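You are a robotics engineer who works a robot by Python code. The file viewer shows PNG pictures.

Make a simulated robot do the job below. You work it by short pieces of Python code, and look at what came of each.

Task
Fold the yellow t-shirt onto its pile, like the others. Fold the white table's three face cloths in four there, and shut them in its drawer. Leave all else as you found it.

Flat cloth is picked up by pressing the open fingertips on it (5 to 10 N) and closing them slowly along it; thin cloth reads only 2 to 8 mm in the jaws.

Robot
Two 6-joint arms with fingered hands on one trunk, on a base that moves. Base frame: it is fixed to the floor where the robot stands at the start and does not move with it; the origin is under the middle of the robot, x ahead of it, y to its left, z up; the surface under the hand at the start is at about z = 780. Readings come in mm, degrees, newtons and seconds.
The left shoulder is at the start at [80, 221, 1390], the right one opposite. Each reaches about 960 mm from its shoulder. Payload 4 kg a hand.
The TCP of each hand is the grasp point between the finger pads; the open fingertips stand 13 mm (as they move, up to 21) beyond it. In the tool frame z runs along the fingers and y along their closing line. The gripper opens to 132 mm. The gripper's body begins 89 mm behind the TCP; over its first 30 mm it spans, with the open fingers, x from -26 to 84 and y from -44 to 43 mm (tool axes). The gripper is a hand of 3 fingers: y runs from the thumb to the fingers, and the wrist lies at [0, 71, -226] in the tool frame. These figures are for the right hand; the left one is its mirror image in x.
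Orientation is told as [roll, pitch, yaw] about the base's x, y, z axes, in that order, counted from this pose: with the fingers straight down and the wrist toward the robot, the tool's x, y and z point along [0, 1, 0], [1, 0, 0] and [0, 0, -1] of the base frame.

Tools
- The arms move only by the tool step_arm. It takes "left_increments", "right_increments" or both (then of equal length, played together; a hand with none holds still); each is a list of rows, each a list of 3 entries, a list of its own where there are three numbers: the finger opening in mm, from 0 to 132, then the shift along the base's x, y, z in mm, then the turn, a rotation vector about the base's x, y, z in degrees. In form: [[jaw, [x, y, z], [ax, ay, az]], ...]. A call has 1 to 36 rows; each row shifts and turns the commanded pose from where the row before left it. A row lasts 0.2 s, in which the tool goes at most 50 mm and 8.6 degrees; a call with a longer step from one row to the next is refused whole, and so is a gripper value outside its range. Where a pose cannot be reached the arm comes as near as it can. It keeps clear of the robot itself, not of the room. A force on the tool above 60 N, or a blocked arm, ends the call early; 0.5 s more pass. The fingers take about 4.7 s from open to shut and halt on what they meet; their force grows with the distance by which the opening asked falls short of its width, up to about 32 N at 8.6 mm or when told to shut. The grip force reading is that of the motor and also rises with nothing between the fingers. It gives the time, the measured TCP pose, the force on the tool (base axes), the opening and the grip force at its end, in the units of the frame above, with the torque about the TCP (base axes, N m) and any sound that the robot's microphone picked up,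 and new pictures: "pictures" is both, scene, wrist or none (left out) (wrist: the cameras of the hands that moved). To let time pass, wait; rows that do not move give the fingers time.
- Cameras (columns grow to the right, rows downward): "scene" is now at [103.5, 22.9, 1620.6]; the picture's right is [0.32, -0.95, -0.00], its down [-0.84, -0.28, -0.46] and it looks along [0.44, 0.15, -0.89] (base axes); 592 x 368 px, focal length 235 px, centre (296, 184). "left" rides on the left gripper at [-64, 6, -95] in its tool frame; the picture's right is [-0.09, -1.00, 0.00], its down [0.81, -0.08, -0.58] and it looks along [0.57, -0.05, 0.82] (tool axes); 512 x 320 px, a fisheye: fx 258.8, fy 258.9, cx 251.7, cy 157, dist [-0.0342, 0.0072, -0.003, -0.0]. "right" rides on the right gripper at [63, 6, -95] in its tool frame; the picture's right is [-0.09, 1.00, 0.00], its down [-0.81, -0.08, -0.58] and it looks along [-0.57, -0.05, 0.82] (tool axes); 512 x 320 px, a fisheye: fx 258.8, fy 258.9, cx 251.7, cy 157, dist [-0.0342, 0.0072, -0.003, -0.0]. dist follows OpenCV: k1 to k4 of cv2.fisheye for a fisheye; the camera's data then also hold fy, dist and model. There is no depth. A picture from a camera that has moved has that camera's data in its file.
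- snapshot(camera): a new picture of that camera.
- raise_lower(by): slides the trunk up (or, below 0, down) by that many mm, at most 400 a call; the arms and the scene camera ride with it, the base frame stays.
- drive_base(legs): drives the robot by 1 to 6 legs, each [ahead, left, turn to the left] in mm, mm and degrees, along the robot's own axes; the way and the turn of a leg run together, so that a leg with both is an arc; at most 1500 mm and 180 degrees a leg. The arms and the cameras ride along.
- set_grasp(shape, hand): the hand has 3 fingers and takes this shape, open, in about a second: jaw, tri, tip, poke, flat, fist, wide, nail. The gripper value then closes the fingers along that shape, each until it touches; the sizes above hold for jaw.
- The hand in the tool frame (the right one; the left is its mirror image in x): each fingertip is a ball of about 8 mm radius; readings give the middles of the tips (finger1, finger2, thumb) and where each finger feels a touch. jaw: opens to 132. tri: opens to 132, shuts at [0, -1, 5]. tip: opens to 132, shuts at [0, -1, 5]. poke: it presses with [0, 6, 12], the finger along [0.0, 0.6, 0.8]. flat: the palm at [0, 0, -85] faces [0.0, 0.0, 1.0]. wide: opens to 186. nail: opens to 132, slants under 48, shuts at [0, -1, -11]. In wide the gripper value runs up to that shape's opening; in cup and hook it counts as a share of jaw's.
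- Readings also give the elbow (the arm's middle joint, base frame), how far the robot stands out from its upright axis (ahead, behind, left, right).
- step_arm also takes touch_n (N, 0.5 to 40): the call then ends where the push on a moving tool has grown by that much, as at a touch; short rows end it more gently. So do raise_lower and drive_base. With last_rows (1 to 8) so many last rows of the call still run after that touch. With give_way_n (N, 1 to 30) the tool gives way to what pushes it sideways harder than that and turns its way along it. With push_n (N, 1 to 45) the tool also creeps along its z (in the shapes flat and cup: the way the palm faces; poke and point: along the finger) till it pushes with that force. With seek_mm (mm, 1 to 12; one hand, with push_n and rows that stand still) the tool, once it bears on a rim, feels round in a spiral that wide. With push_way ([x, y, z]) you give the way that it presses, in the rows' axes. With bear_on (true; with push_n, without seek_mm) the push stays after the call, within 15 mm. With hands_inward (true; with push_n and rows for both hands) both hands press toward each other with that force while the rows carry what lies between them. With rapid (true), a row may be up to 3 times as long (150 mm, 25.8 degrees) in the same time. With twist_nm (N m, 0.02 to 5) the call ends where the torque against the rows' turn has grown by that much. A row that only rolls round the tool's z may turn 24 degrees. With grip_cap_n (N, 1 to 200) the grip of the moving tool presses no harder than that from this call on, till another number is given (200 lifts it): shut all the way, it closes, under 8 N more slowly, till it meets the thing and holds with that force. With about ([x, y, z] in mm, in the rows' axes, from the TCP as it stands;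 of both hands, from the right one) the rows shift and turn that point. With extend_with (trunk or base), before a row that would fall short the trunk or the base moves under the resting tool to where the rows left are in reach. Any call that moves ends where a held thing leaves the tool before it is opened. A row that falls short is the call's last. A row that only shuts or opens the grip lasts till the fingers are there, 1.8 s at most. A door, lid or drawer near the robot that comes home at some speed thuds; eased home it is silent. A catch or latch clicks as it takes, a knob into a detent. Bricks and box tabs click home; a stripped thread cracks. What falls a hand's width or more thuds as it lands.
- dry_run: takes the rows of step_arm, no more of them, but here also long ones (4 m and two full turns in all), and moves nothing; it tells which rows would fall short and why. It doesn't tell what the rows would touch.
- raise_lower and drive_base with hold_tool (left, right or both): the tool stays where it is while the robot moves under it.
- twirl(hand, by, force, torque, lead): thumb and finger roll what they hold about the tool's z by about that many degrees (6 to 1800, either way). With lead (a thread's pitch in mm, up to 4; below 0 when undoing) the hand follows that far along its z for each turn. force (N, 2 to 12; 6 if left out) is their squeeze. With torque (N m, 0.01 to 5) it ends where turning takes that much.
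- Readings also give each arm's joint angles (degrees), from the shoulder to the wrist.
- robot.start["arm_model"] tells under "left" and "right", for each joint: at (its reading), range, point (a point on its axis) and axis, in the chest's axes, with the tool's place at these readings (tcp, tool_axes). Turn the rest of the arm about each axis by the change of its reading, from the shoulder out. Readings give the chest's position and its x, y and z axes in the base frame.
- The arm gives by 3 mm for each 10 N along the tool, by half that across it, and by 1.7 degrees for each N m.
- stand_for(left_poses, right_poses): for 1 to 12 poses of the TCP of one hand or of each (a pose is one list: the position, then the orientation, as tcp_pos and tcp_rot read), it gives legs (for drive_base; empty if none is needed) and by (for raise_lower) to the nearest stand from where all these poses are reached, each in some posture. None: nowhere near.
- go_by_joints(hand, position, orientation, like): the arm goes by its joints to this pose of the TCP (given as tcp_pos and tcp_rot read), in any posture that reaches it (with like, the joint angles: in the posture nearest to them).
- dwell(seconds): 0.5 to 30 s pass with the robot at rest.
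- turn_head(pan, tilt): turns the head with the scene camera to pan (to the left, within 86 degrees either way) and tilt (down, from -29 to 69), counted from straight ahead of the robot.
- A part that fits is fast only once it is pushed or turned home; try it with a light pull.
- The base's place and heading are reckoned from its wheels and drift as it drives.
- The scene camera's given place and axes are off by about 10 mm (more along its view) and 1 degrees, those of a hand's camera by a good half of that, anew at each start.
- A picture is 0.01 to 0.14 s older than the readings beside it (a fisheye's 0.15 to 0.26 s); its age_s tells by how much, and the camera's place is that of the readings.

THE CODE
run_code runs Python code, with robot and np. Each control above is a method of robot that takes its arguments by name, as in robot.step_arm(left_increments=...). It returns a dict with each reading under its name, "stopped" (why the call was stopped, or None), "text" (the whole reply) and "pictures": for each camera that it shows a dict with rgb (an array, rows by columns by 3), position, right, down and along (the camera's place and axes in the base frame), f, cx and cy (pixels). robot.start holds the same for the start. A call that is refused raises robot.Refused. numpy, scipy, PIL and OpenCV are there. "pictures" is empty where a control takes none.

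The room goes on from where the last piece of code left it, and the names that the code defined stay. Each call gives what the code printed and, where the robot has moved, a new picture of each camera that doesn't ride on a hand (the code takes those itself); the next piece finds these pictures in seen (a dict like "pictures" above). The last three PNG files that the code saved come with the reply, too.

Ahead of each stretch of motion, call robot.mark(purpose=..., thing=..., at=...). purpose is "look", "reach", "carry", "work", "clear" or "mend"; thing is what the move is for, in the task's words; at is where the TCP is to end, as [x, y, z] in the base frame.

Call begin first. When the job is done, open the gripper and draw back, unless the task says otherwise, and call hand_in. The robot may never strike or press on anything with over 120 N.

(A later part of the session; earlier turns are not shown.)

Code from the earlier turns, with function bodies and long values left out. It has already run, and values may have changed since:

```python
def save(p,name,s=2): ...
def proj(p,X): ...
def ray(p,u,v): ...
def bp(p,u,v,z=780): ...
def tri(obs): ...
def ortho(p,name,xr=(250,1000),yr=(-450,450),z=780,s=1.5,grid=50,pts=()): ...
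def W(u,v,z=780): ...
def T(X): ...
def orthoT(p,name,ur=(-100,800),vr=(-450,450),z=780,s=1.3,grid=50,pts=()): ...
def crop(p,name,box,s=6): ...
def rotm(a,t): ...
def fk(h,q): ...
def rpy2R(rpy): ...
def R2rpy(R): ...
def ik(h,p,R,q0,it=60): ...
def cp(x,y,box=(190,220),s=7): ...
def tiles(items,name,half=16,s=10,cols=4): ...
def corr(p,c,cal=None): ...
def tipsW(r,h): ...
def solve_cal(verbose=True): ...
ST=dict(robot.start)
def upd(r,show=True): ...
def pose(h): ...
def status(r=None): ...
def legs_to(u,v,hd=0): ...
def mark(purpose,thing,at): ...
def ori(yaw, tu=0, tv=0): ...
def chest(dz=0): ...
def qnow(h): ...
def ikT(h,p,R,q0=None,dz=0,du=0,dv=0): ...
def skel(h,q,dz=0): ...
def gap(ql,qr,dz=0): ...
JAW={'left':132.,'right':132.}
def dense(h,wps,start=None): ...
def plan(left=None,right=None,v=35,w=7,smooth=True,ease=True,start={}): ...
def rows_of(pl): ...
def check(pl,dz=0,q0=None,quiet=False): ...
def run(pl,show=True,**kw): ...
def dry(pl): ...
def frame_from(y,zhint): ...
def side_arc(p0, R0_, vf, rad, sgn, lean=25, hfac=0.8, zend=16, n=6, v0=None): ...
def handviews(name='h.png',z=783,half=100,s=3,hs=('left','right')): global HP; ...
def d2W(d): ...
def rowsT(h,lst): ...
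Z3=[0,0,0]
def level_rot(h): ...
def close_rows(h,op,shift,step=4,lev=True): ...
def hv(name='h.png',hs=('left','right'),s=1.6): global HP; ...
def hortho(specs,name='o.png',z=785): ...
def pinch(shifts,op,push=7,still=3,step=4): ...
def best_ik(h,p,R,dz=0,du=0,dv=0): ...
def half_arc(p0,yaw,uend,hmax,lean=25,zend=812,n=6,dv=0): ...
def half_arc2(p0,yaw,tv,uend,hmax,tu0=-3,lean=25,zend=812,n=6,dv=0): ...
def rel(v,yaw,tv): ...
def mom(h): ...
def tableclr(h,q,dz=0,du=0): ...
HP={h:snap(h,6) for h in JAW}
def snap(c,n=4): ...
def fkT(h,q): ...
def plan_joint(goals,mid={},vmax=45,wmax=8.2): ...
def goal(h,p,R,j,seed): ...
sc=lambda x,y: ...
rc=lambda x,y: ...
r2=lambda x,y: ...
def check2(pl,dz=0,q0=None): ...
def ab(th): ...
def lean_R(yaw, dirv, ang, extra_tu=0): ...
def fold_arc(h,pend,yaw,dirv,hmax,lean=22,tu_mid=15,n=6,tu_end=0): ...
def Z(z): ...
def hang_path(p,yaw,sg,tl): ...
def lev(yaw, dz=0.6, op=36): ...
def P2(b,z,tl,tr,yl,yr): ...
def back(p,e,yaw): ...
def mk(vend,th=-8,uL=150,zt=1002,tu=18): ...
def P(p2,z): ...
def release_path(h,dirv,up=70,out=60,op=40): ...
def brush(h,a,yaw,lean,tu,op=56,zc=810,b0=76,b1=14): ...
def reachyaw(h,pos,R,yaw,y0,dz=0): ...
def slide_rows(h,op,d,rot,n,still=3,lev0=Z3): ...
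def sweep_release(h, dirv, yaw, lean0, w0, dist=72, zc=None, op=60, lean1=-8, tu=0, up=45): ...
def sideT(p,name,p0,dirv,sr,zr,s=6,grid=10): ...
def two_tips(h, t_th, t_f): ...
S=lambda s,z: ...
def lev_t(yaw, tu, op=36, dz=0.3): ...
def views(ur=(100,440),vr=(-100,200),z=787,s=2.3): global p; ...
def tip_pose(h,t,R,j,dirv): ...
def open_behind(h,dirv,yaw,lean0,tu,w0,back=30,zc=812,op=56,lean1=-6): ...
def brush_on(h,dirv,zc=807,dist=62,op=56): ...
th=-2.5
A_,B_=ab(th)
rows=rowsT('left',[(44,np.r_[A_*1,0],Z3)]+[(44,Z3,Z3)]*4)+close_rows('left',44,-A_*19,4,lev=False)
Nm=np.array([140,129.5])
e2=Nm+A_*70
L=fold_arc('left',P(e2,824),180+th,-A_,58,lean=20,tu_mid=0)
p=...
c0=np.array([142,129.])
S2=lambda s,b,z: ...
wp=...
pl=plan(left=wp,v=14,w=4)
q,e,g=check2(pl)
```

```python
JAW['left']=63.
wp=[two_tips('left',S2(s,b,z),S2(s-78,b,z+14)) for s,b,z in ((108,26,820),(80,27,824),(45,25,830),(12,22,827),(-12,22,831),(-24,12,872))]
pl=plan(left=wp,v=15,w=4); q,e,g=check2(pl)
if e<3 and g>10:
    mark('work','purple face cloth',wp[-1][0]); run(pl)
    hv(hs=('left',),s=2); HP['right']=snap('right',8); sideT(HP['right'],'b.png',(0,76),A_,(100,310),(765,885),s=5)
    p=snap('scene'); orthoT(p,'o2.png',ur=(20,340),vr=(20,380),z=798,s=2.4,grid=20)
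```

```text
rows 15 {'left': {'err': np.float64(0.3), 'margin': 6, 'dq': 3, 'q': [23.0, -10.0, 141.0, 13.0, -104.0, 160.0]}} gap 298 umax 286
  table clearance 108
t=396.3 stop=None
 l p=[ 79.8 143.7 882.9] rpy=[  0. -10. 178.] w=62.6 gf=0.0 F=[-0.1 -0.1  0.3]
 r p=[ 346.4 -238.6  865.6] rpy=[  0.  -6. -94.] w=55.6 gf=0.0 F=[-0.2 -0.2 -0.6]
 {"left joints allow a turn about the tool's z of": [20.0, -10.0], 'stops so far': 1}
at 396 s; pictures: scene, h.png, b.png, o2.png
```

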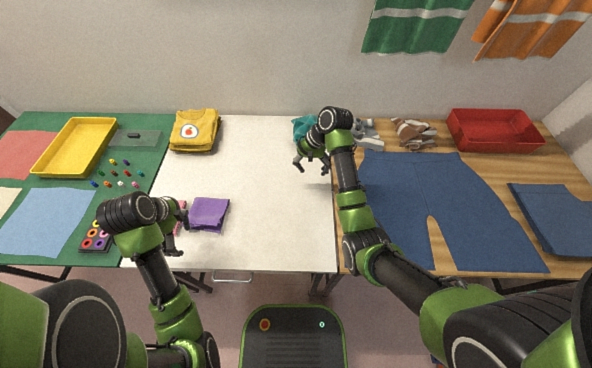

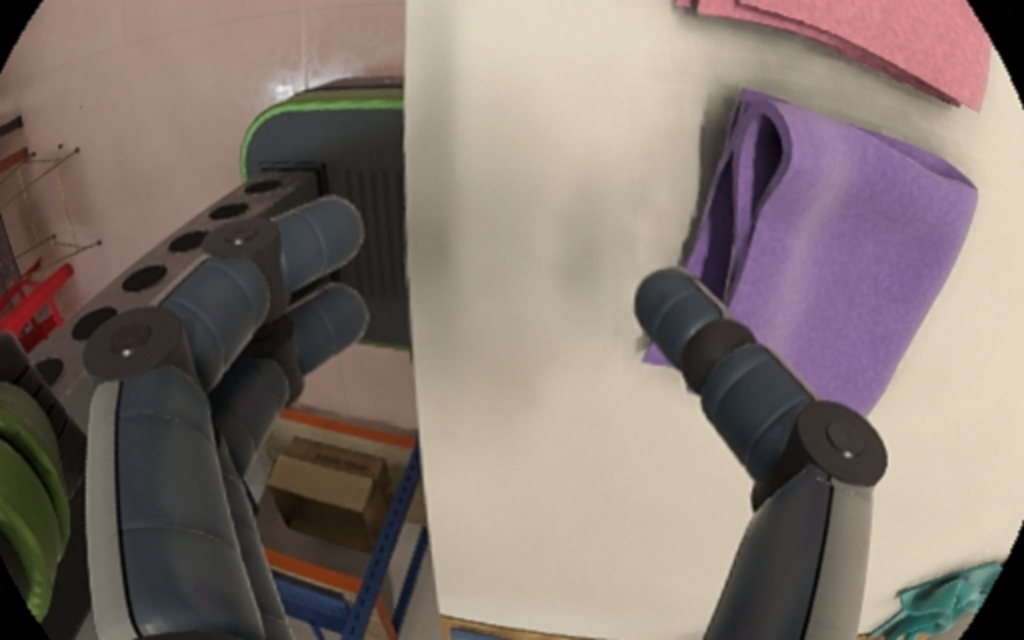

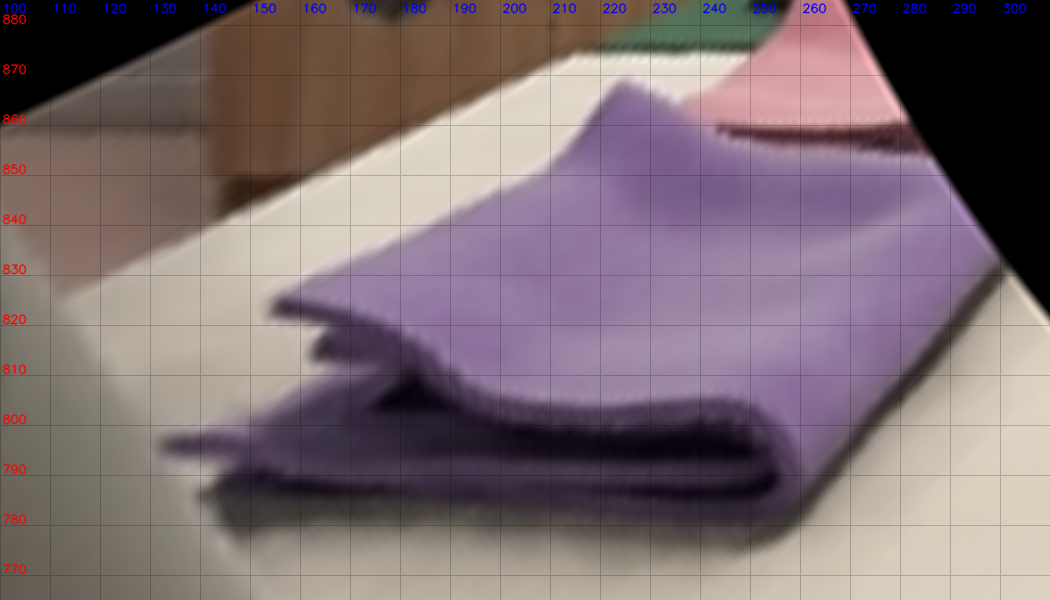

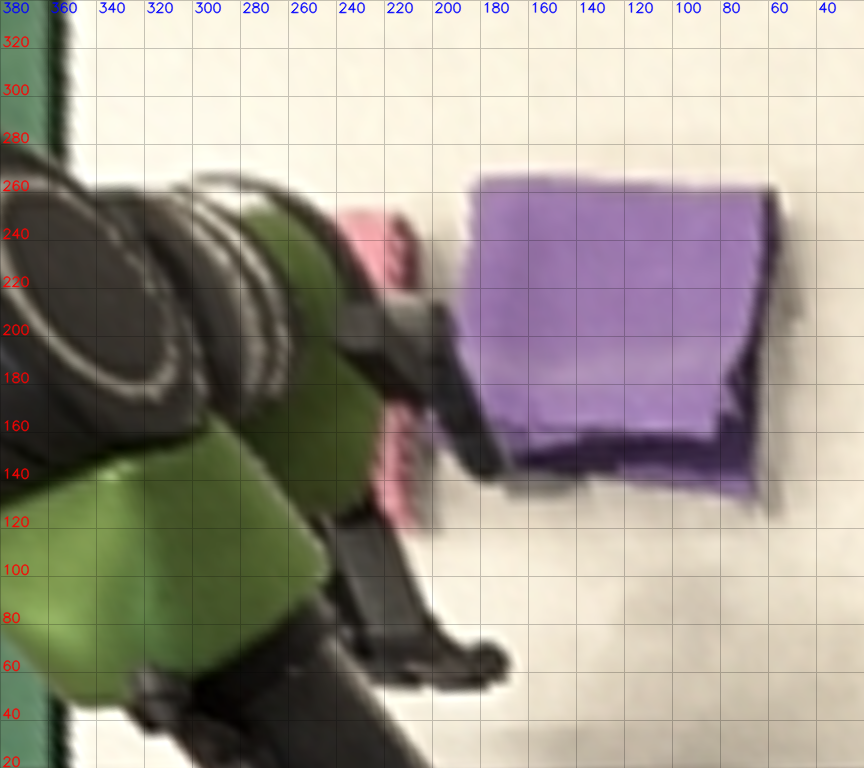

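```python
JAW['left']=63.;JAW['right']=56.
Rq=lev_t(100,4,op=66,dz=0); c=np.array([170,122.])
L=[(P([125,135],890),ori(145,0),65),(P(c+[-5,0],865),ori(108,6),66),(P(c,835),Rq,66),(P(c,809),Rq,66)]
R=[(P([335,-290],880),ori(-98,2,-3),48),(P([315,-370],895),ori(-103,4),38),(P([305,-410],900),ori(-105,5),34),(P([303,-418],900),ori(-105,5),34)]
pl=plan(left=L,right=R,v=30,w=7.5); q,e,g=check2(pl)
if e<3 and g>10:
    mark('work','purple face cloth',P(c,803)); run(pl,show=False)
    r=upd(robot.step_arm(left_increments=rowsT('left',[(66,Z3,Z3)]*5),push_n=6)); print([T(x).round(1) for x in tipsW(ST,'left')])
    p=snap('scene',8); orthoT(p,'o.png',ur=(440,760),vr=(-380,-80),z=785,s=3,grid=20); hv()
```

```text
rows 14 {'left': {'err': np.float64(18.4), 'margin': 0, 'dq': 6, 'q': [22.0, -1.0, 117.0, 43.0, -115.0, 94.0]}, 'right': {'err': np.float64(0.3), 'margin': 4, 'dq': 4, 'q': [12.0, 18.0, 109.0, 44.0, -111.0, 115.0]}} gap 302 umax 432
  table clearance 100
at 396 s; pictures: none, as the robot has not moved
```

```python
Rq=lev_t(116,4,op=60,dz=0); c=np.array([176,120.])
L=[(P([125,135],890),ori(150,0),62),(P(c+[-5,0],865),ori(122,6),60),(P(c,835),Rq,60),(P(c,809),Rq,60)]
pl=plan(left=L,right=R,v=30,w=7.5); q,e,g=check2(pl)
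if e<3 and g>10:
    mark('work','purple face cloth',P(c,803)); run(pl,show=False)
    r=upd(robot.step_arm(left_increments=rowsT('left',[(60,Z3,Z3)]*5),push_n=6)); print([T(x).round(1) for x in tipsW(ST,'left')])
    p=snap('scene',8); orthoT(p,'o.png',ur=(440,760),vr=(-380,-80),z=785,s=3,grid=20); hv()
```

```text
rows 12 {'left': {'err': np.float64(0.2), 'margin': 6, 'dq': 6, 'q': [21.0, -3.0, 119.0, 40.0, -106.0, 107.0]}, 'right': {'err': np.float64(0.3), 'margin': 4, 'dq': 4, 'q': [12.0, 18.0, 109.0, 44.0, -111.0, 115.0]}} gap 302 umax 432
  table clearance 100
t=400.5 stop=None
 l p=[176.2 119.4 808.3] rpy=[ -4.  -1. 116.] w=59.8 gf=0.0 F=[-0.3  0.5  4.2]
 r p=[ 302.4 -418.4  900.1] rpy=[   5.    1. -105.] w=33.2 gf=0.1 F=[-0.2  0.5 -0.7]
 {'left_mean force': [0.13, 0.23, 3.04], 'right_mean force': [0.06, 0.42, -0.66], "left joints allow a turn about the tool's z of": [10.0, -70.0], 'stops so far': 1}
[array([170.3, 158.5, 805.1]), array([149.2, 149.1, 803.9]), array([193. ,  84.9, 803. ])]
at 401 s; pictures: scene, o.png, h.png
```

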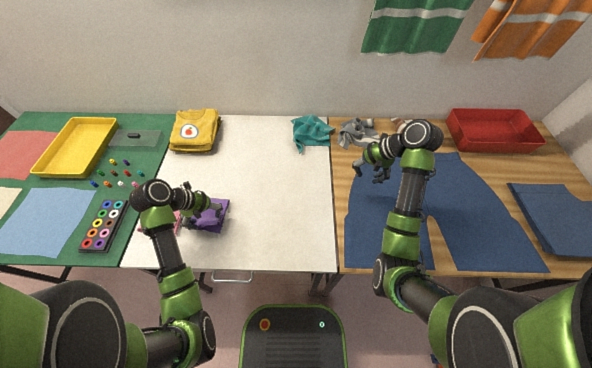

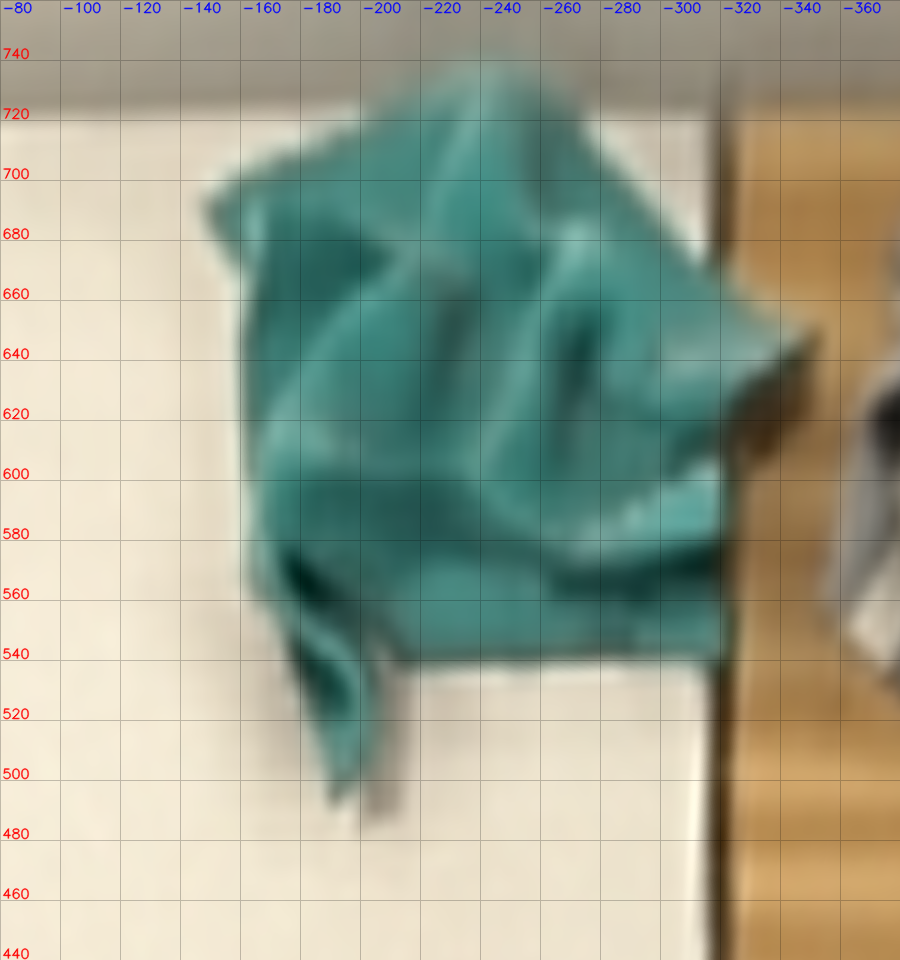

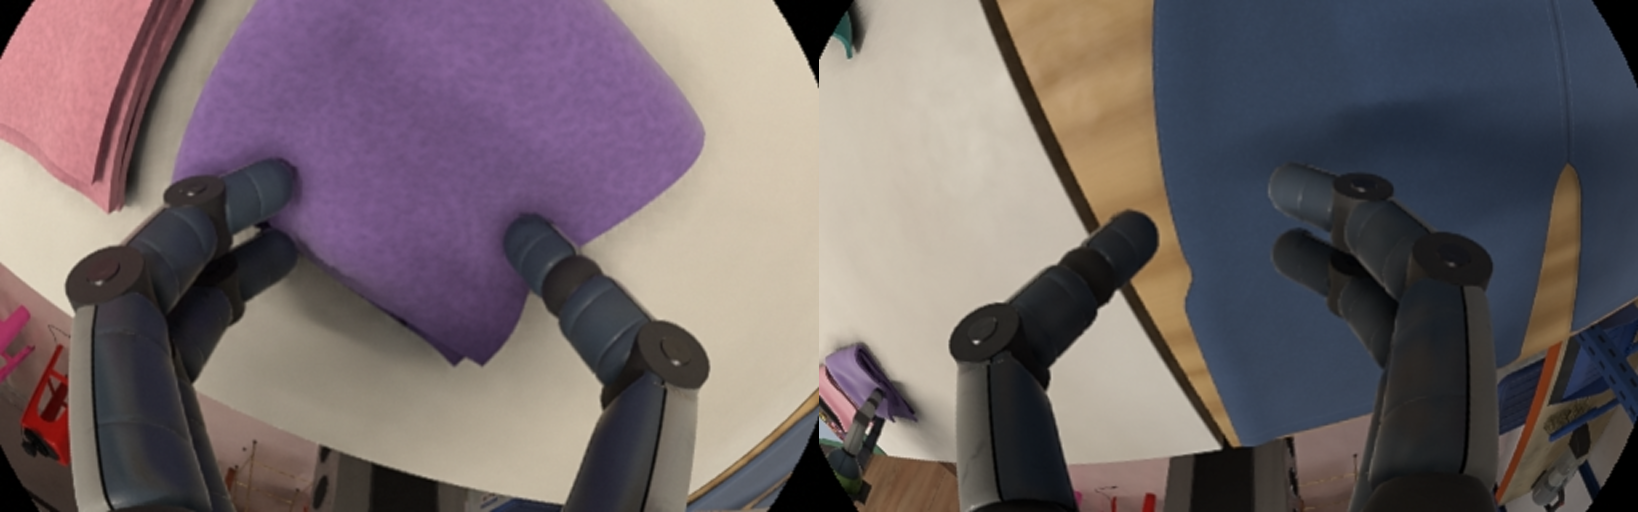

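```python
JAW['left']=60.; p0=pose('left')[0]
Rt=ori(100,15)
L=[(p0+[4,-3,30],None,56),(P([290,10],885),ori(108,9),44),(P([440,-150],880),ori(101,14),36),(P([492,-193],852),Rt,34)]
pl=plan(left=L,v=42,w=7.5); q,e,g=check2(pl); print(reachyaw('left',(505,-195,797),Rt,100,116))
if e<3 and g>10:
    mark('reach','teal face cloth',(500,-195,800)); run(pl)
    handviews('h.png',z=790,half=100,s=3.5,hs=('left',)); print([T(x).round(1) for x in tipsW(ST,'left')])
    HP['right']=snap('right',8); crop(HP['right'],'a.png',(0,0,80,60),10); save(HP['left'],'b.png',2)
```

```text
rows 14 {'left': {'err': np.float64(0.3), 'margin': 6, 'dq': 10, 'q': [-16.0, 43.0, 57.0, 34.0, -70.0, 106.0]}} gap 201 umax 550
  table clearance 112
(array([-16.18771798,  47.05803975,  39.7448708 ,  37.93198888,
       -60.21433317,  98.07688852]), np.float64(0.1508074960666615), np.float64(37.74487080024328))
t=404.5 stop=None
 l p=[ 492.7 -192.   849.9] rpy=[-15.   2. 100.] w=33.9 gf=0.1 F=[0.2 0.5 0.5]
 r p=[ 302.6 -418.9  899.8] rpy=[   5.    1. -105.] w=33.2 gf=0.0 F=[ 0.1  0.8 -0.4]
 {"left joints allow a turn about the tool's z of": [50.0, -50.0], 'stops so far': 1}
[array([ 501. , -164.4,  846.8]), array([ 478.2, -167.7,  841.3]), array([ 498.4, -217.3,  845.8])]
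at 404 s; pictures: scene, h.png, a.png, b.png
```

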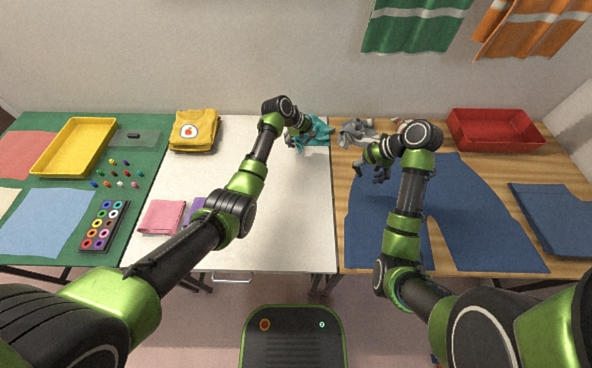

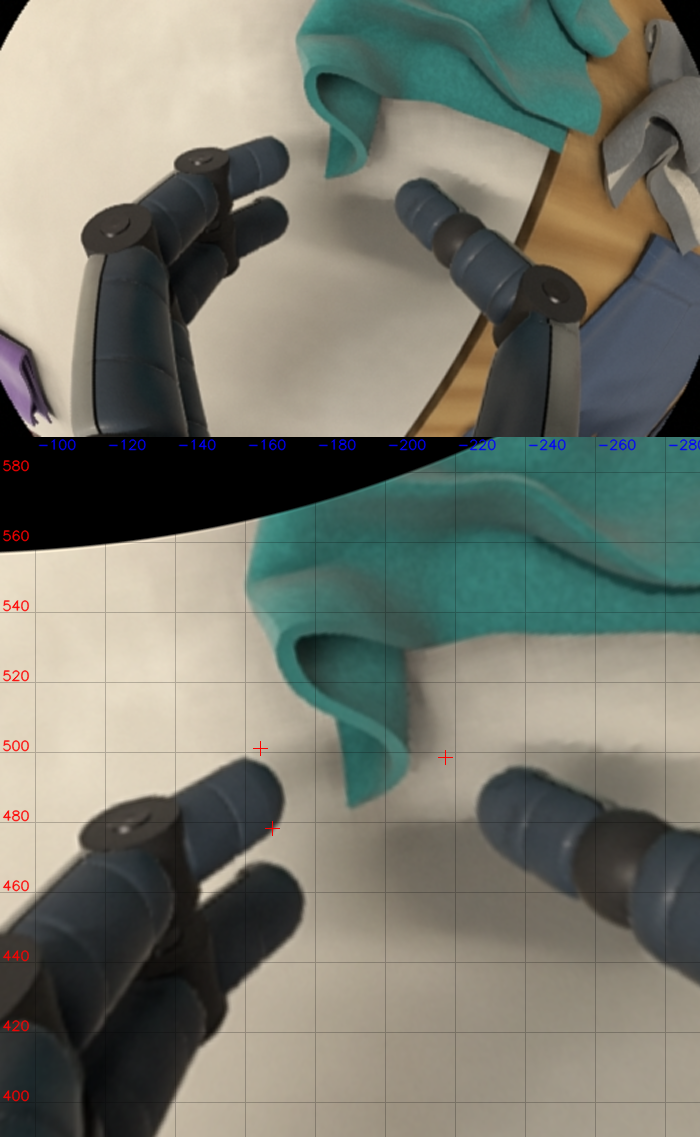

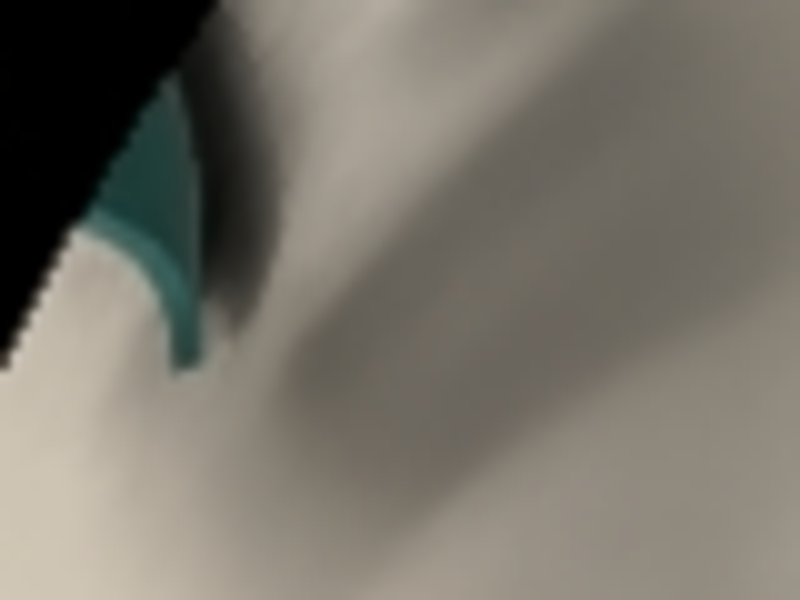

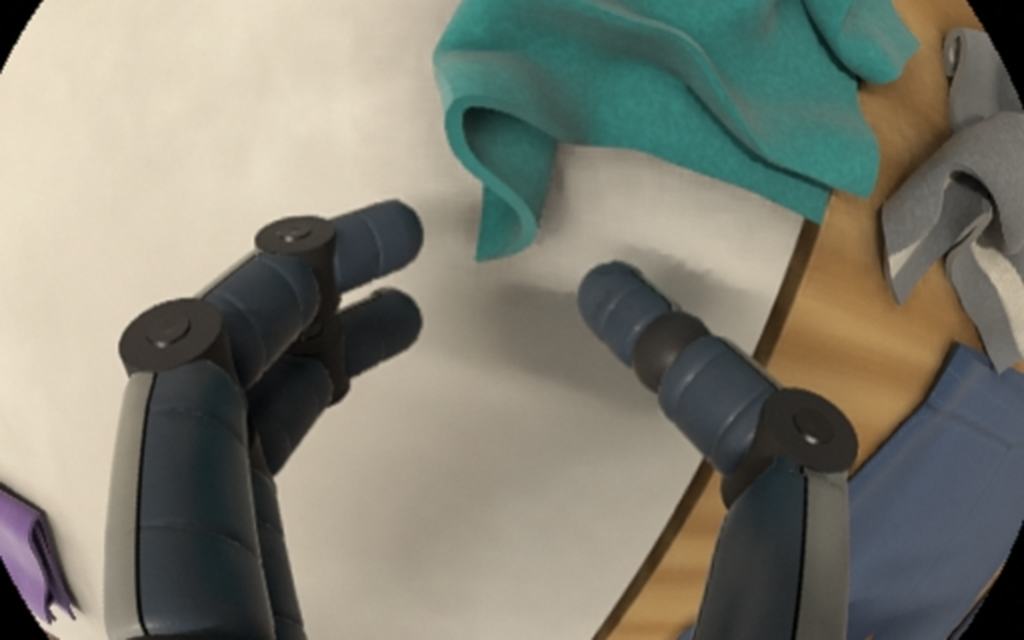

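```python
JAW['left']=34.; Rt=lev_t(97,13,op=26)
pl=plan(left=[(P([493,-196],825),Rt,28),(P([501,-197],801),Rt,26)],v=16); q,e,g=check2(pl)
if e<3 and g>10:
    run(pl,show=False); print([T(x).round(1) for x in tipsW(ST,'left')])
    r=upd(robot.step_arm(left_increments=rowsT('left',[(j,Z3,Z3) for j in (20,14,8,0,0,0)]))); JAW['left']=0.
    hv(hs=('left',),s=2); print(ST['left_fingertips'])
```

```text
rows 6 {'left': {'err': np.float64(0.3), 'margin': 31, 'dq': 6, 'q': [-18.0, 52.0, 33.0, 30.0, -63.0, 100.0]}} gap 187 umax 565
  table clearance 90
[array([ 510.6, -174.7,  800.6]), array([ 488. , -177.1,  794.4]), array([ 503.5, -219.4,  795.3])]
t=408.2 stop=None
 l p=[ 500.8 -197.1  800.8] rpy=[-13.  -5.  97.] w=12.9 gf=31.8 F=[0.3 0.  0.6]
 r p=[ 302.7 -419.   899.8] rpy=[   5.    1. -105.] w=33.2 gf=0.0 F=[-0.1  0.3 -0.6]
 {'left_mean force': [0.48, 0.22, 0.41], 'right_mean force': [0.14, 0.49, -0.58], "left joints allow a turn about the tool's z of": [10.0, -50.0], 'stops so far': 1}
[[-12.0, 7.5, 3.6], [12.7, 9.3, 2.7], [-0.2, -8.1, -0.2]]
at 408 s; pictures: scene, h.png
```

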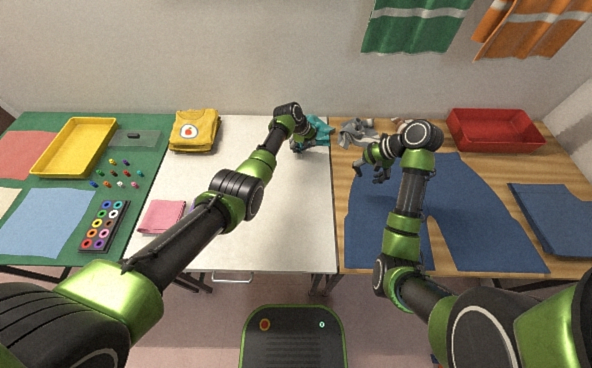

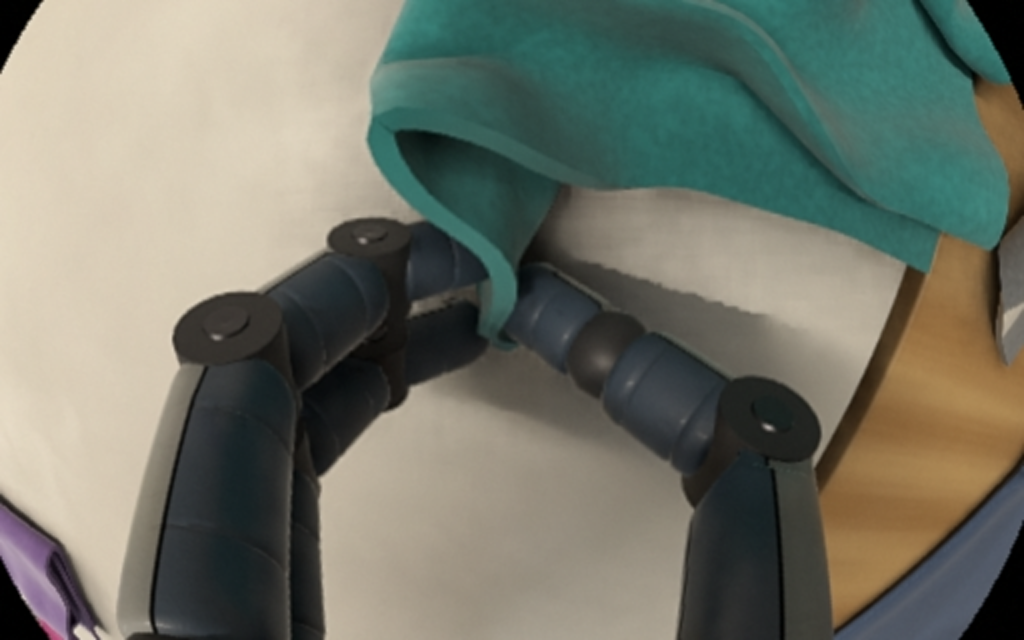

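```python
L=[(P([488,-194],838),ori(97,14),None),(P([425,-185],890),ori(97,15),None),(P([330,-168],900),ori(97,13),None),(P([270,-140],890),ori(95,10),None)]
pl=plan(left=L,v=30); q,e,g=check2(pl)
if e<3 and g>10:
    mark('work','teal face cloth',L[-1][0]); run(pl)
    p=snap('scene'); orthoT(p,'o.png',ur=(140,740),vr=(-440,100),z=785,s=1.7,grid=50); hv()
```

```text
rows 12 {'left': {'err': np.float64(0.2), 'margin': 16, 'dq': 11, 'q': [-16.0, 13.0, 113.0, 35.0, -99.0, 121.0]}} gap 166 umax 561
  table clearance 99
t=411.2 stop=None
 l p=[ 269.9 -140.   890.2] rpy=[-10.   1.  95.] w=9.1 gf=31.9 F=[1.2 0.3 0. ]
 r p=[ 302.7 -418.8  899.8] rpy=[   5.    1. -105.] w=33.2 gf=0.0 F=[-0.3  0.5 -0.6]
 {"left joints allow a turn about the tool's z of": [20.0, -50.0], 'stops so far': 1}
at 411 s; pictures: scene, o.png, h.png
```

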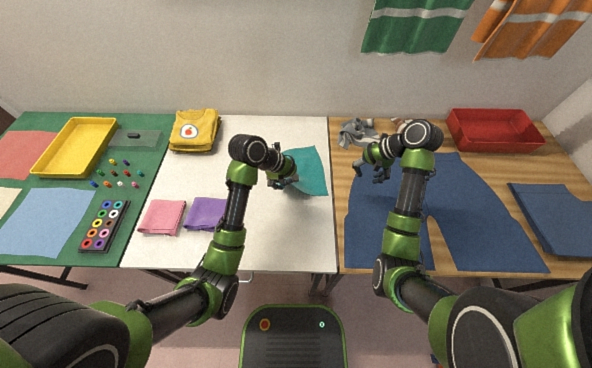

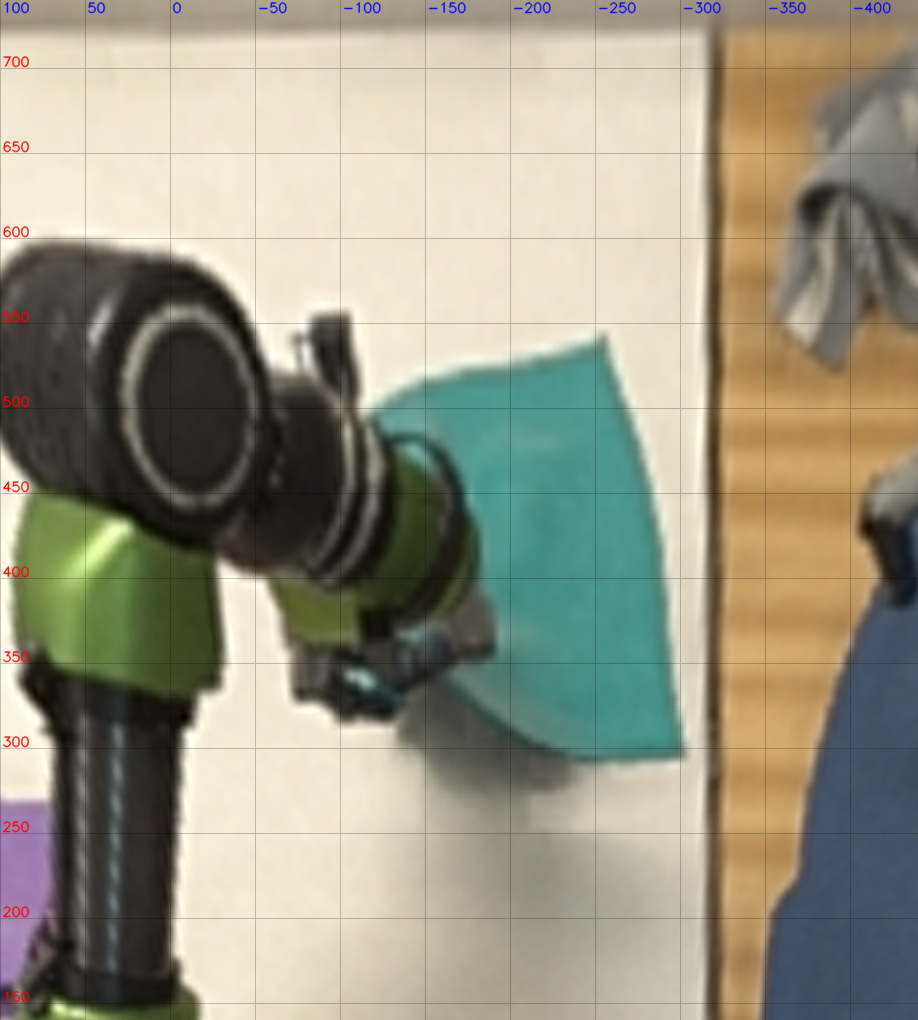

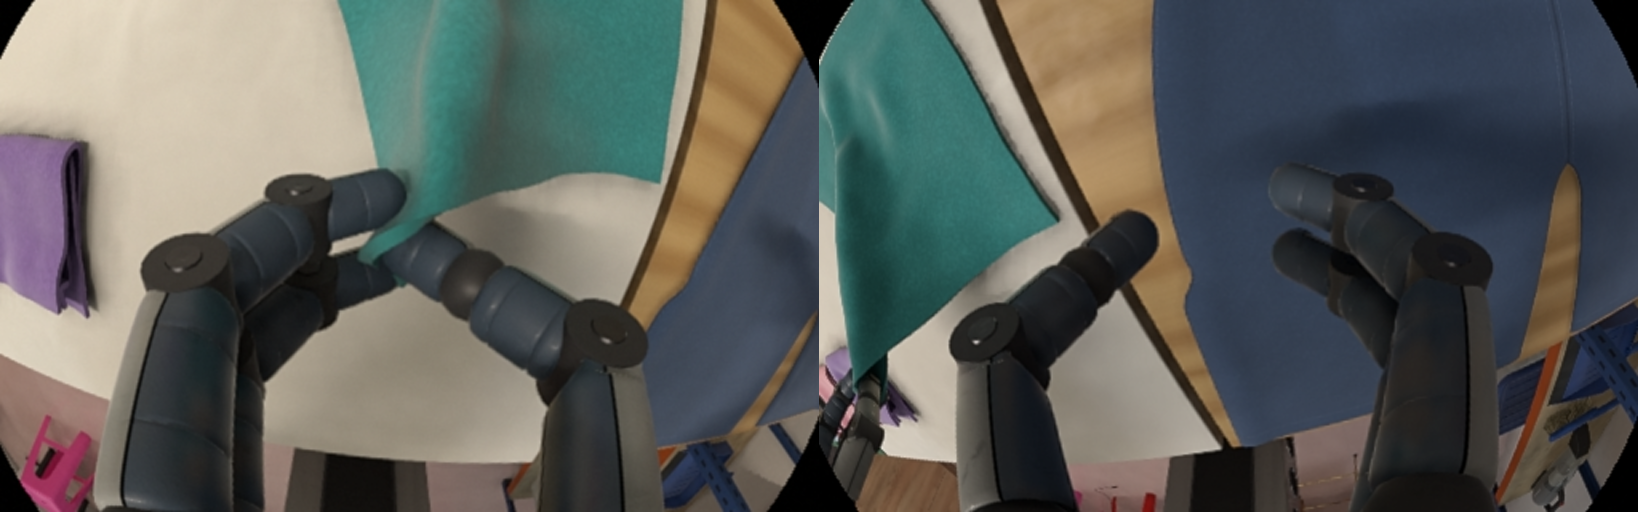

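```python
L=[(P([212,-125],880),ori(96,11),None),(P([178,-72],850),ori(96,11),None),(P([164,-18],817),ori(96,10),None),(P([162,0],803),ori(96,9),None)]
R=[(P([320,-350],895),ori(-101,4),34),(P([355,-230],900),ori(-97,2),34),(P([365,-110],885),ori(-96,0),32),(P([365,-70],870),ori(-96,0),32)]
JAW['right']=34.
pl=plan(left=L,right=R,v=36); q,e,g=check2(pl)
if e<3 and g>10:
    mark('work','teal face cloth',L[-1][0]); run(pl); views(ur=(100,460),vr=(-260,80),z=785,s=2.1)
```

```text
rows 13 {'left': {'err': np.float64(0.1), 'margin': 14, 'dq': 4, 'q': [5.0, -9.0, 124.0, 42.0, -101.0, 100.0]}, 'right': {'err': np.float64(0.2), 'margin': 4, 'dq': 4, 'q': [-25.0, 37.0, 72.0, 33.0, -86.0, 127.0]}} gap 121 umax 451
  table clearance 93
t=415.0 stop=None
 l p=[ 1.619e+02 -4.000e-01  8.035e+02] rpy=[-9.  1. 96.] w=9.1 gf=31.7 F=[0.6 0.2 0.2]
 r p=[365.2 -70.1 869.6] rpy=[  0.  -0. -96.] w=31.8 gf=0.1 F=[ 0.6  0.3 -1. ]
 {"left joints allow a turn about the tool's z of": [20.0, -70.0], "right joints allow a turn about the tool's z of": [40.0, -60.0], 'stops so far': 1}
at 415 s; pictures: scene, o2.png, h.png, o.png
```

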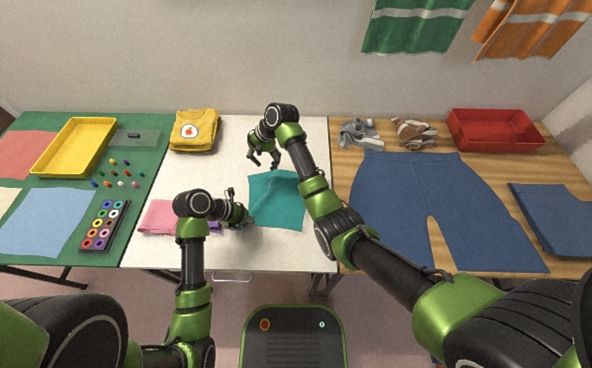

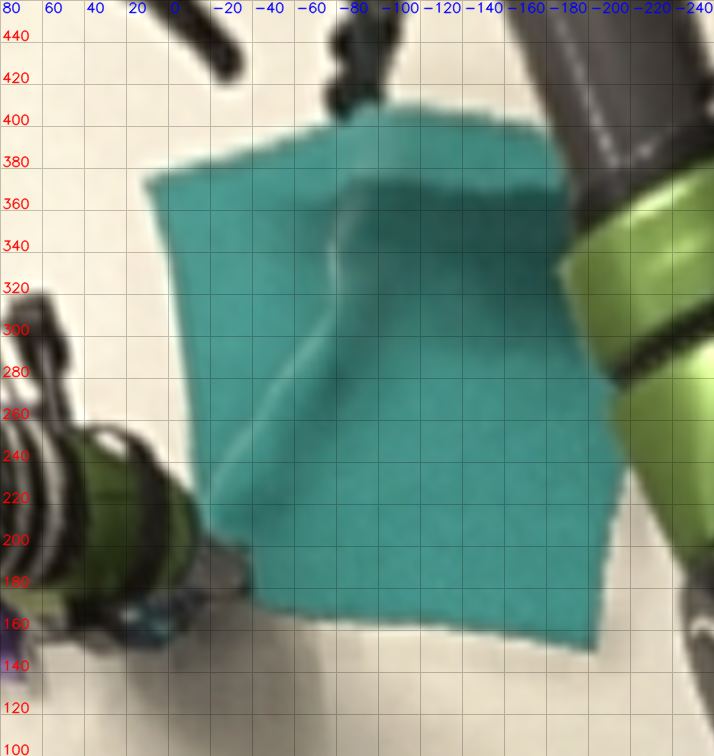

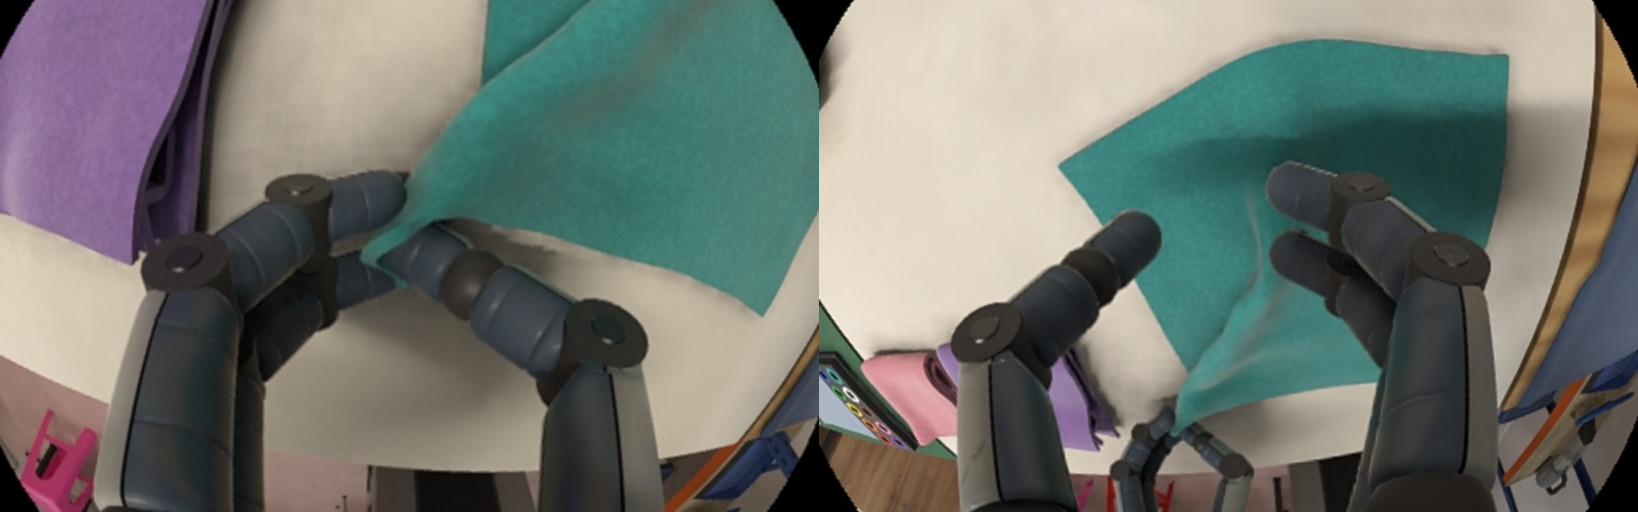

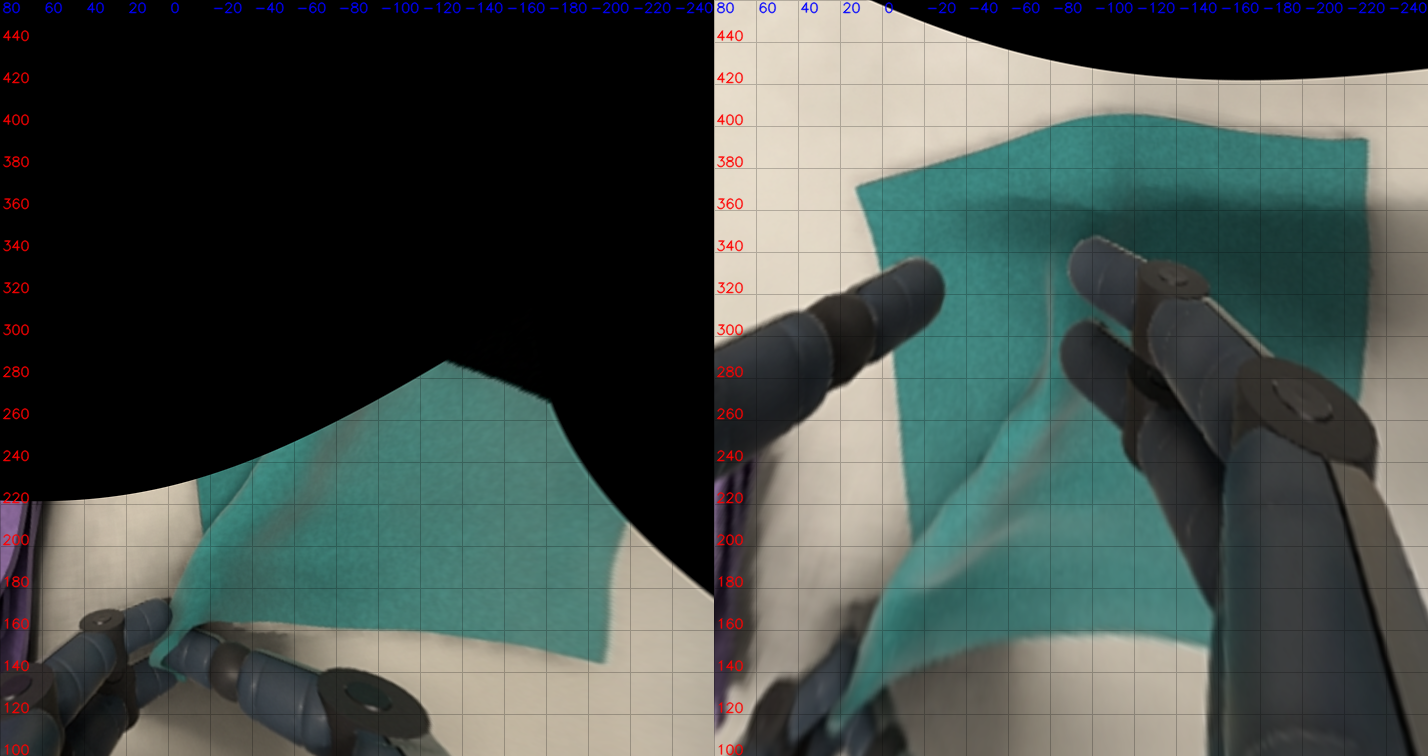

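```python
JAW['left']=9.; p0=pose('left')[0]
L=[(p0+[0,3,16],None,9),(p0+[-1,12,26],None,24),(p0+[-4,24,30],ori(95,8),34),(p0+[-22,24,33],ori(94,8),34),(p0+[-10,10,45],ori(93,8),34)]
pl=plan(left=L,v=12); q,e,g=check2(pl)
if e<3 and g>10:
    mark('clear','teal face cloth',L[-1][0]); run(pl); views(ur=(100,460),vr=(-260,80),z=785,s=2.1)
```

```text
rows 11 {'left': {'err': np.float64(0.2), 'margin': 4, 'dq': 2, 'q': [6.0, -7.0, 129.0, 45.0, -111.0, 104.0]}} gap 115 umax 232
  table clearance 98
t=417.7 stop=None
 l p=[151.5   9.3 848.3] rpy=[-8.  0. 93.] w=31.1 gf=0.0 F=[0.6 0.4 0.1]
 r p=[365.3 -70.1 869.7] rpy=[  0.  -0. -96.] w=31.8 gf=0.1 F=[ 0.7  0.3 -0.8]
 {"left joints allow a turn about the tool's z of": [0.0, -70.0], 'stops so far': 1}
at 418 s; pictures: scene, o2.png, h.png, o.png
```

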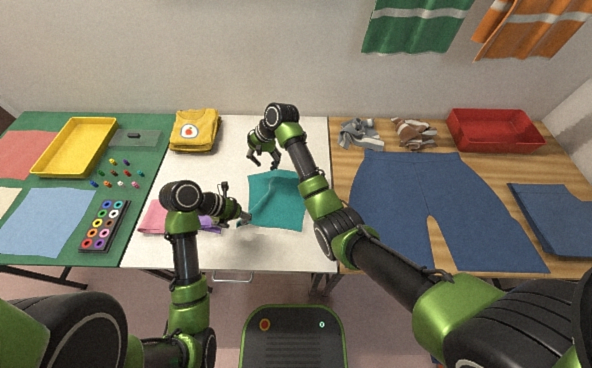

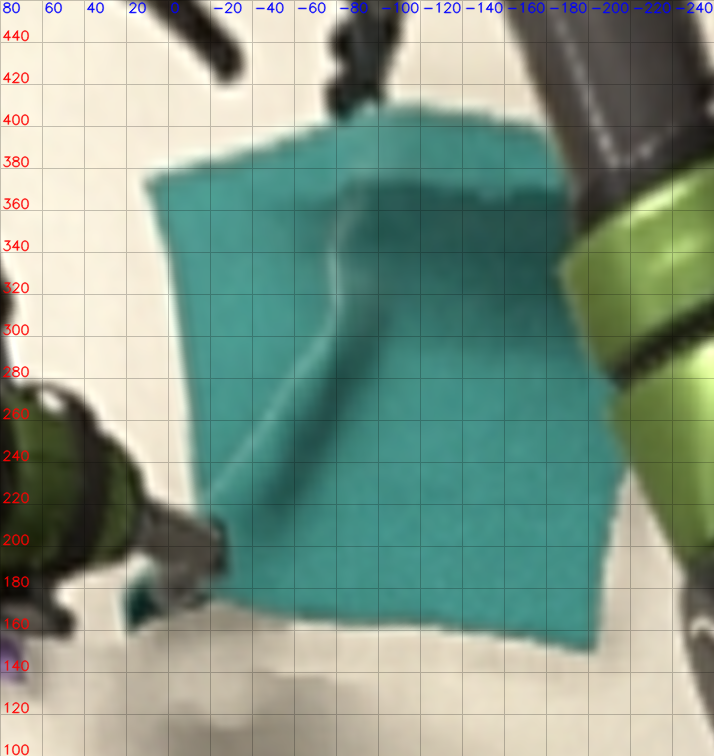

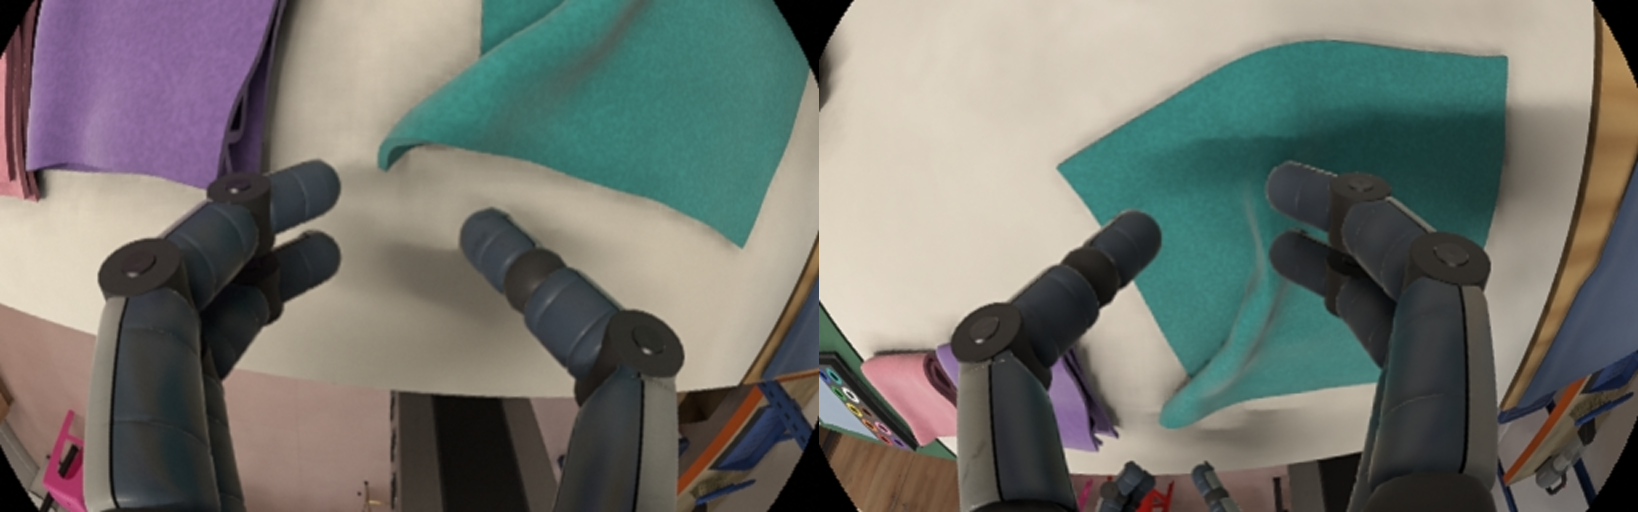

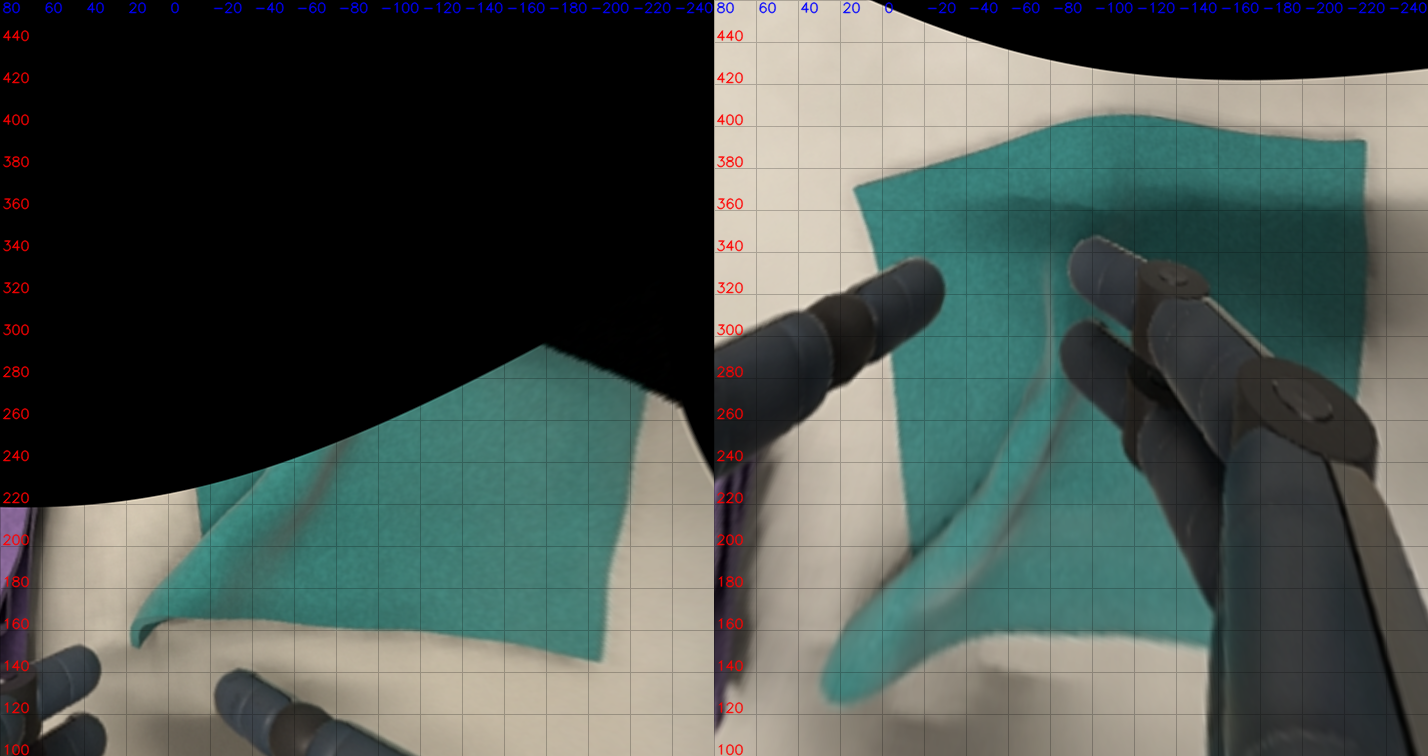

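```python
JAW['left']=34.;JAW['right']=32.
Rl=lev_t(88,7,op=34); Rr=lev(-84,op=32)
tl=np.array([182,-9.]); tr=np.array([352,-23.5])
L=[(P(tl+[-5,3],835),Rl,34),(P(tl,818),Rl,34),(P(tl,802),Rl,34)]
R=[(P(tr+[4,-15],842),Rr,32),(P(tr,820),Rr,32),(P(tr,803),Rr,32)]
pl=plan(left=L,right=R,v=22); q,e,g=check2(pl)
if e<3 and g>10:
    mark('reach','teal face cloth',P(tl,802)); run(pl); handviews('h.png',z=787,half=90,s=3.6)
    for h in JAW: print([T(x).round(1) for x in tipsW(ST,h)])
```

```text
rows 6 {'left': {'err': np.float64(0.3), 'margin': 3, 'dq': 3, 'q': [0.0, -4.0, 119.0, 39.0, -107.0, 98.0]}, 'right': {'err': np.float64(0.1), 'margin': 29, 'dq': 5, 'q': [-29.0, 41.0, 54.0, 34.0, -80.0, 113.0]}} gap 53 umax 450
  table clearance 93
t=419.5 stop=None
 l p=[182.5  -9.2 802.6] rpy=[-7. -3. 88.] w=31.1 gf=0.0 F=[0.8 0.3 1.1]
 r p=[352.1 -23.8 803. ] rpy=[  0.  -2. -84.] w=31.8 gf=0.1 F=[ 0.3  0.1 -0.4]
 {"left joints allow a turn about the tool's z of": [10.0, -70.0], "right joints allow a turn about the tool's z of": [50.0, -40.0], 'stops so far': 1}
[array([196.5,  15.1, 799. ]), array([172.3,  16.9, 797.8]), array([182.1, -34.7, 796.3])]
[array([367. , -46.4, 798.4]), array([342.8, -49.1, 798.8]), array([3.494e+02, 7.000e-01, 7.980e+02])]
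at 420 s; pictures: scene, h.png
```

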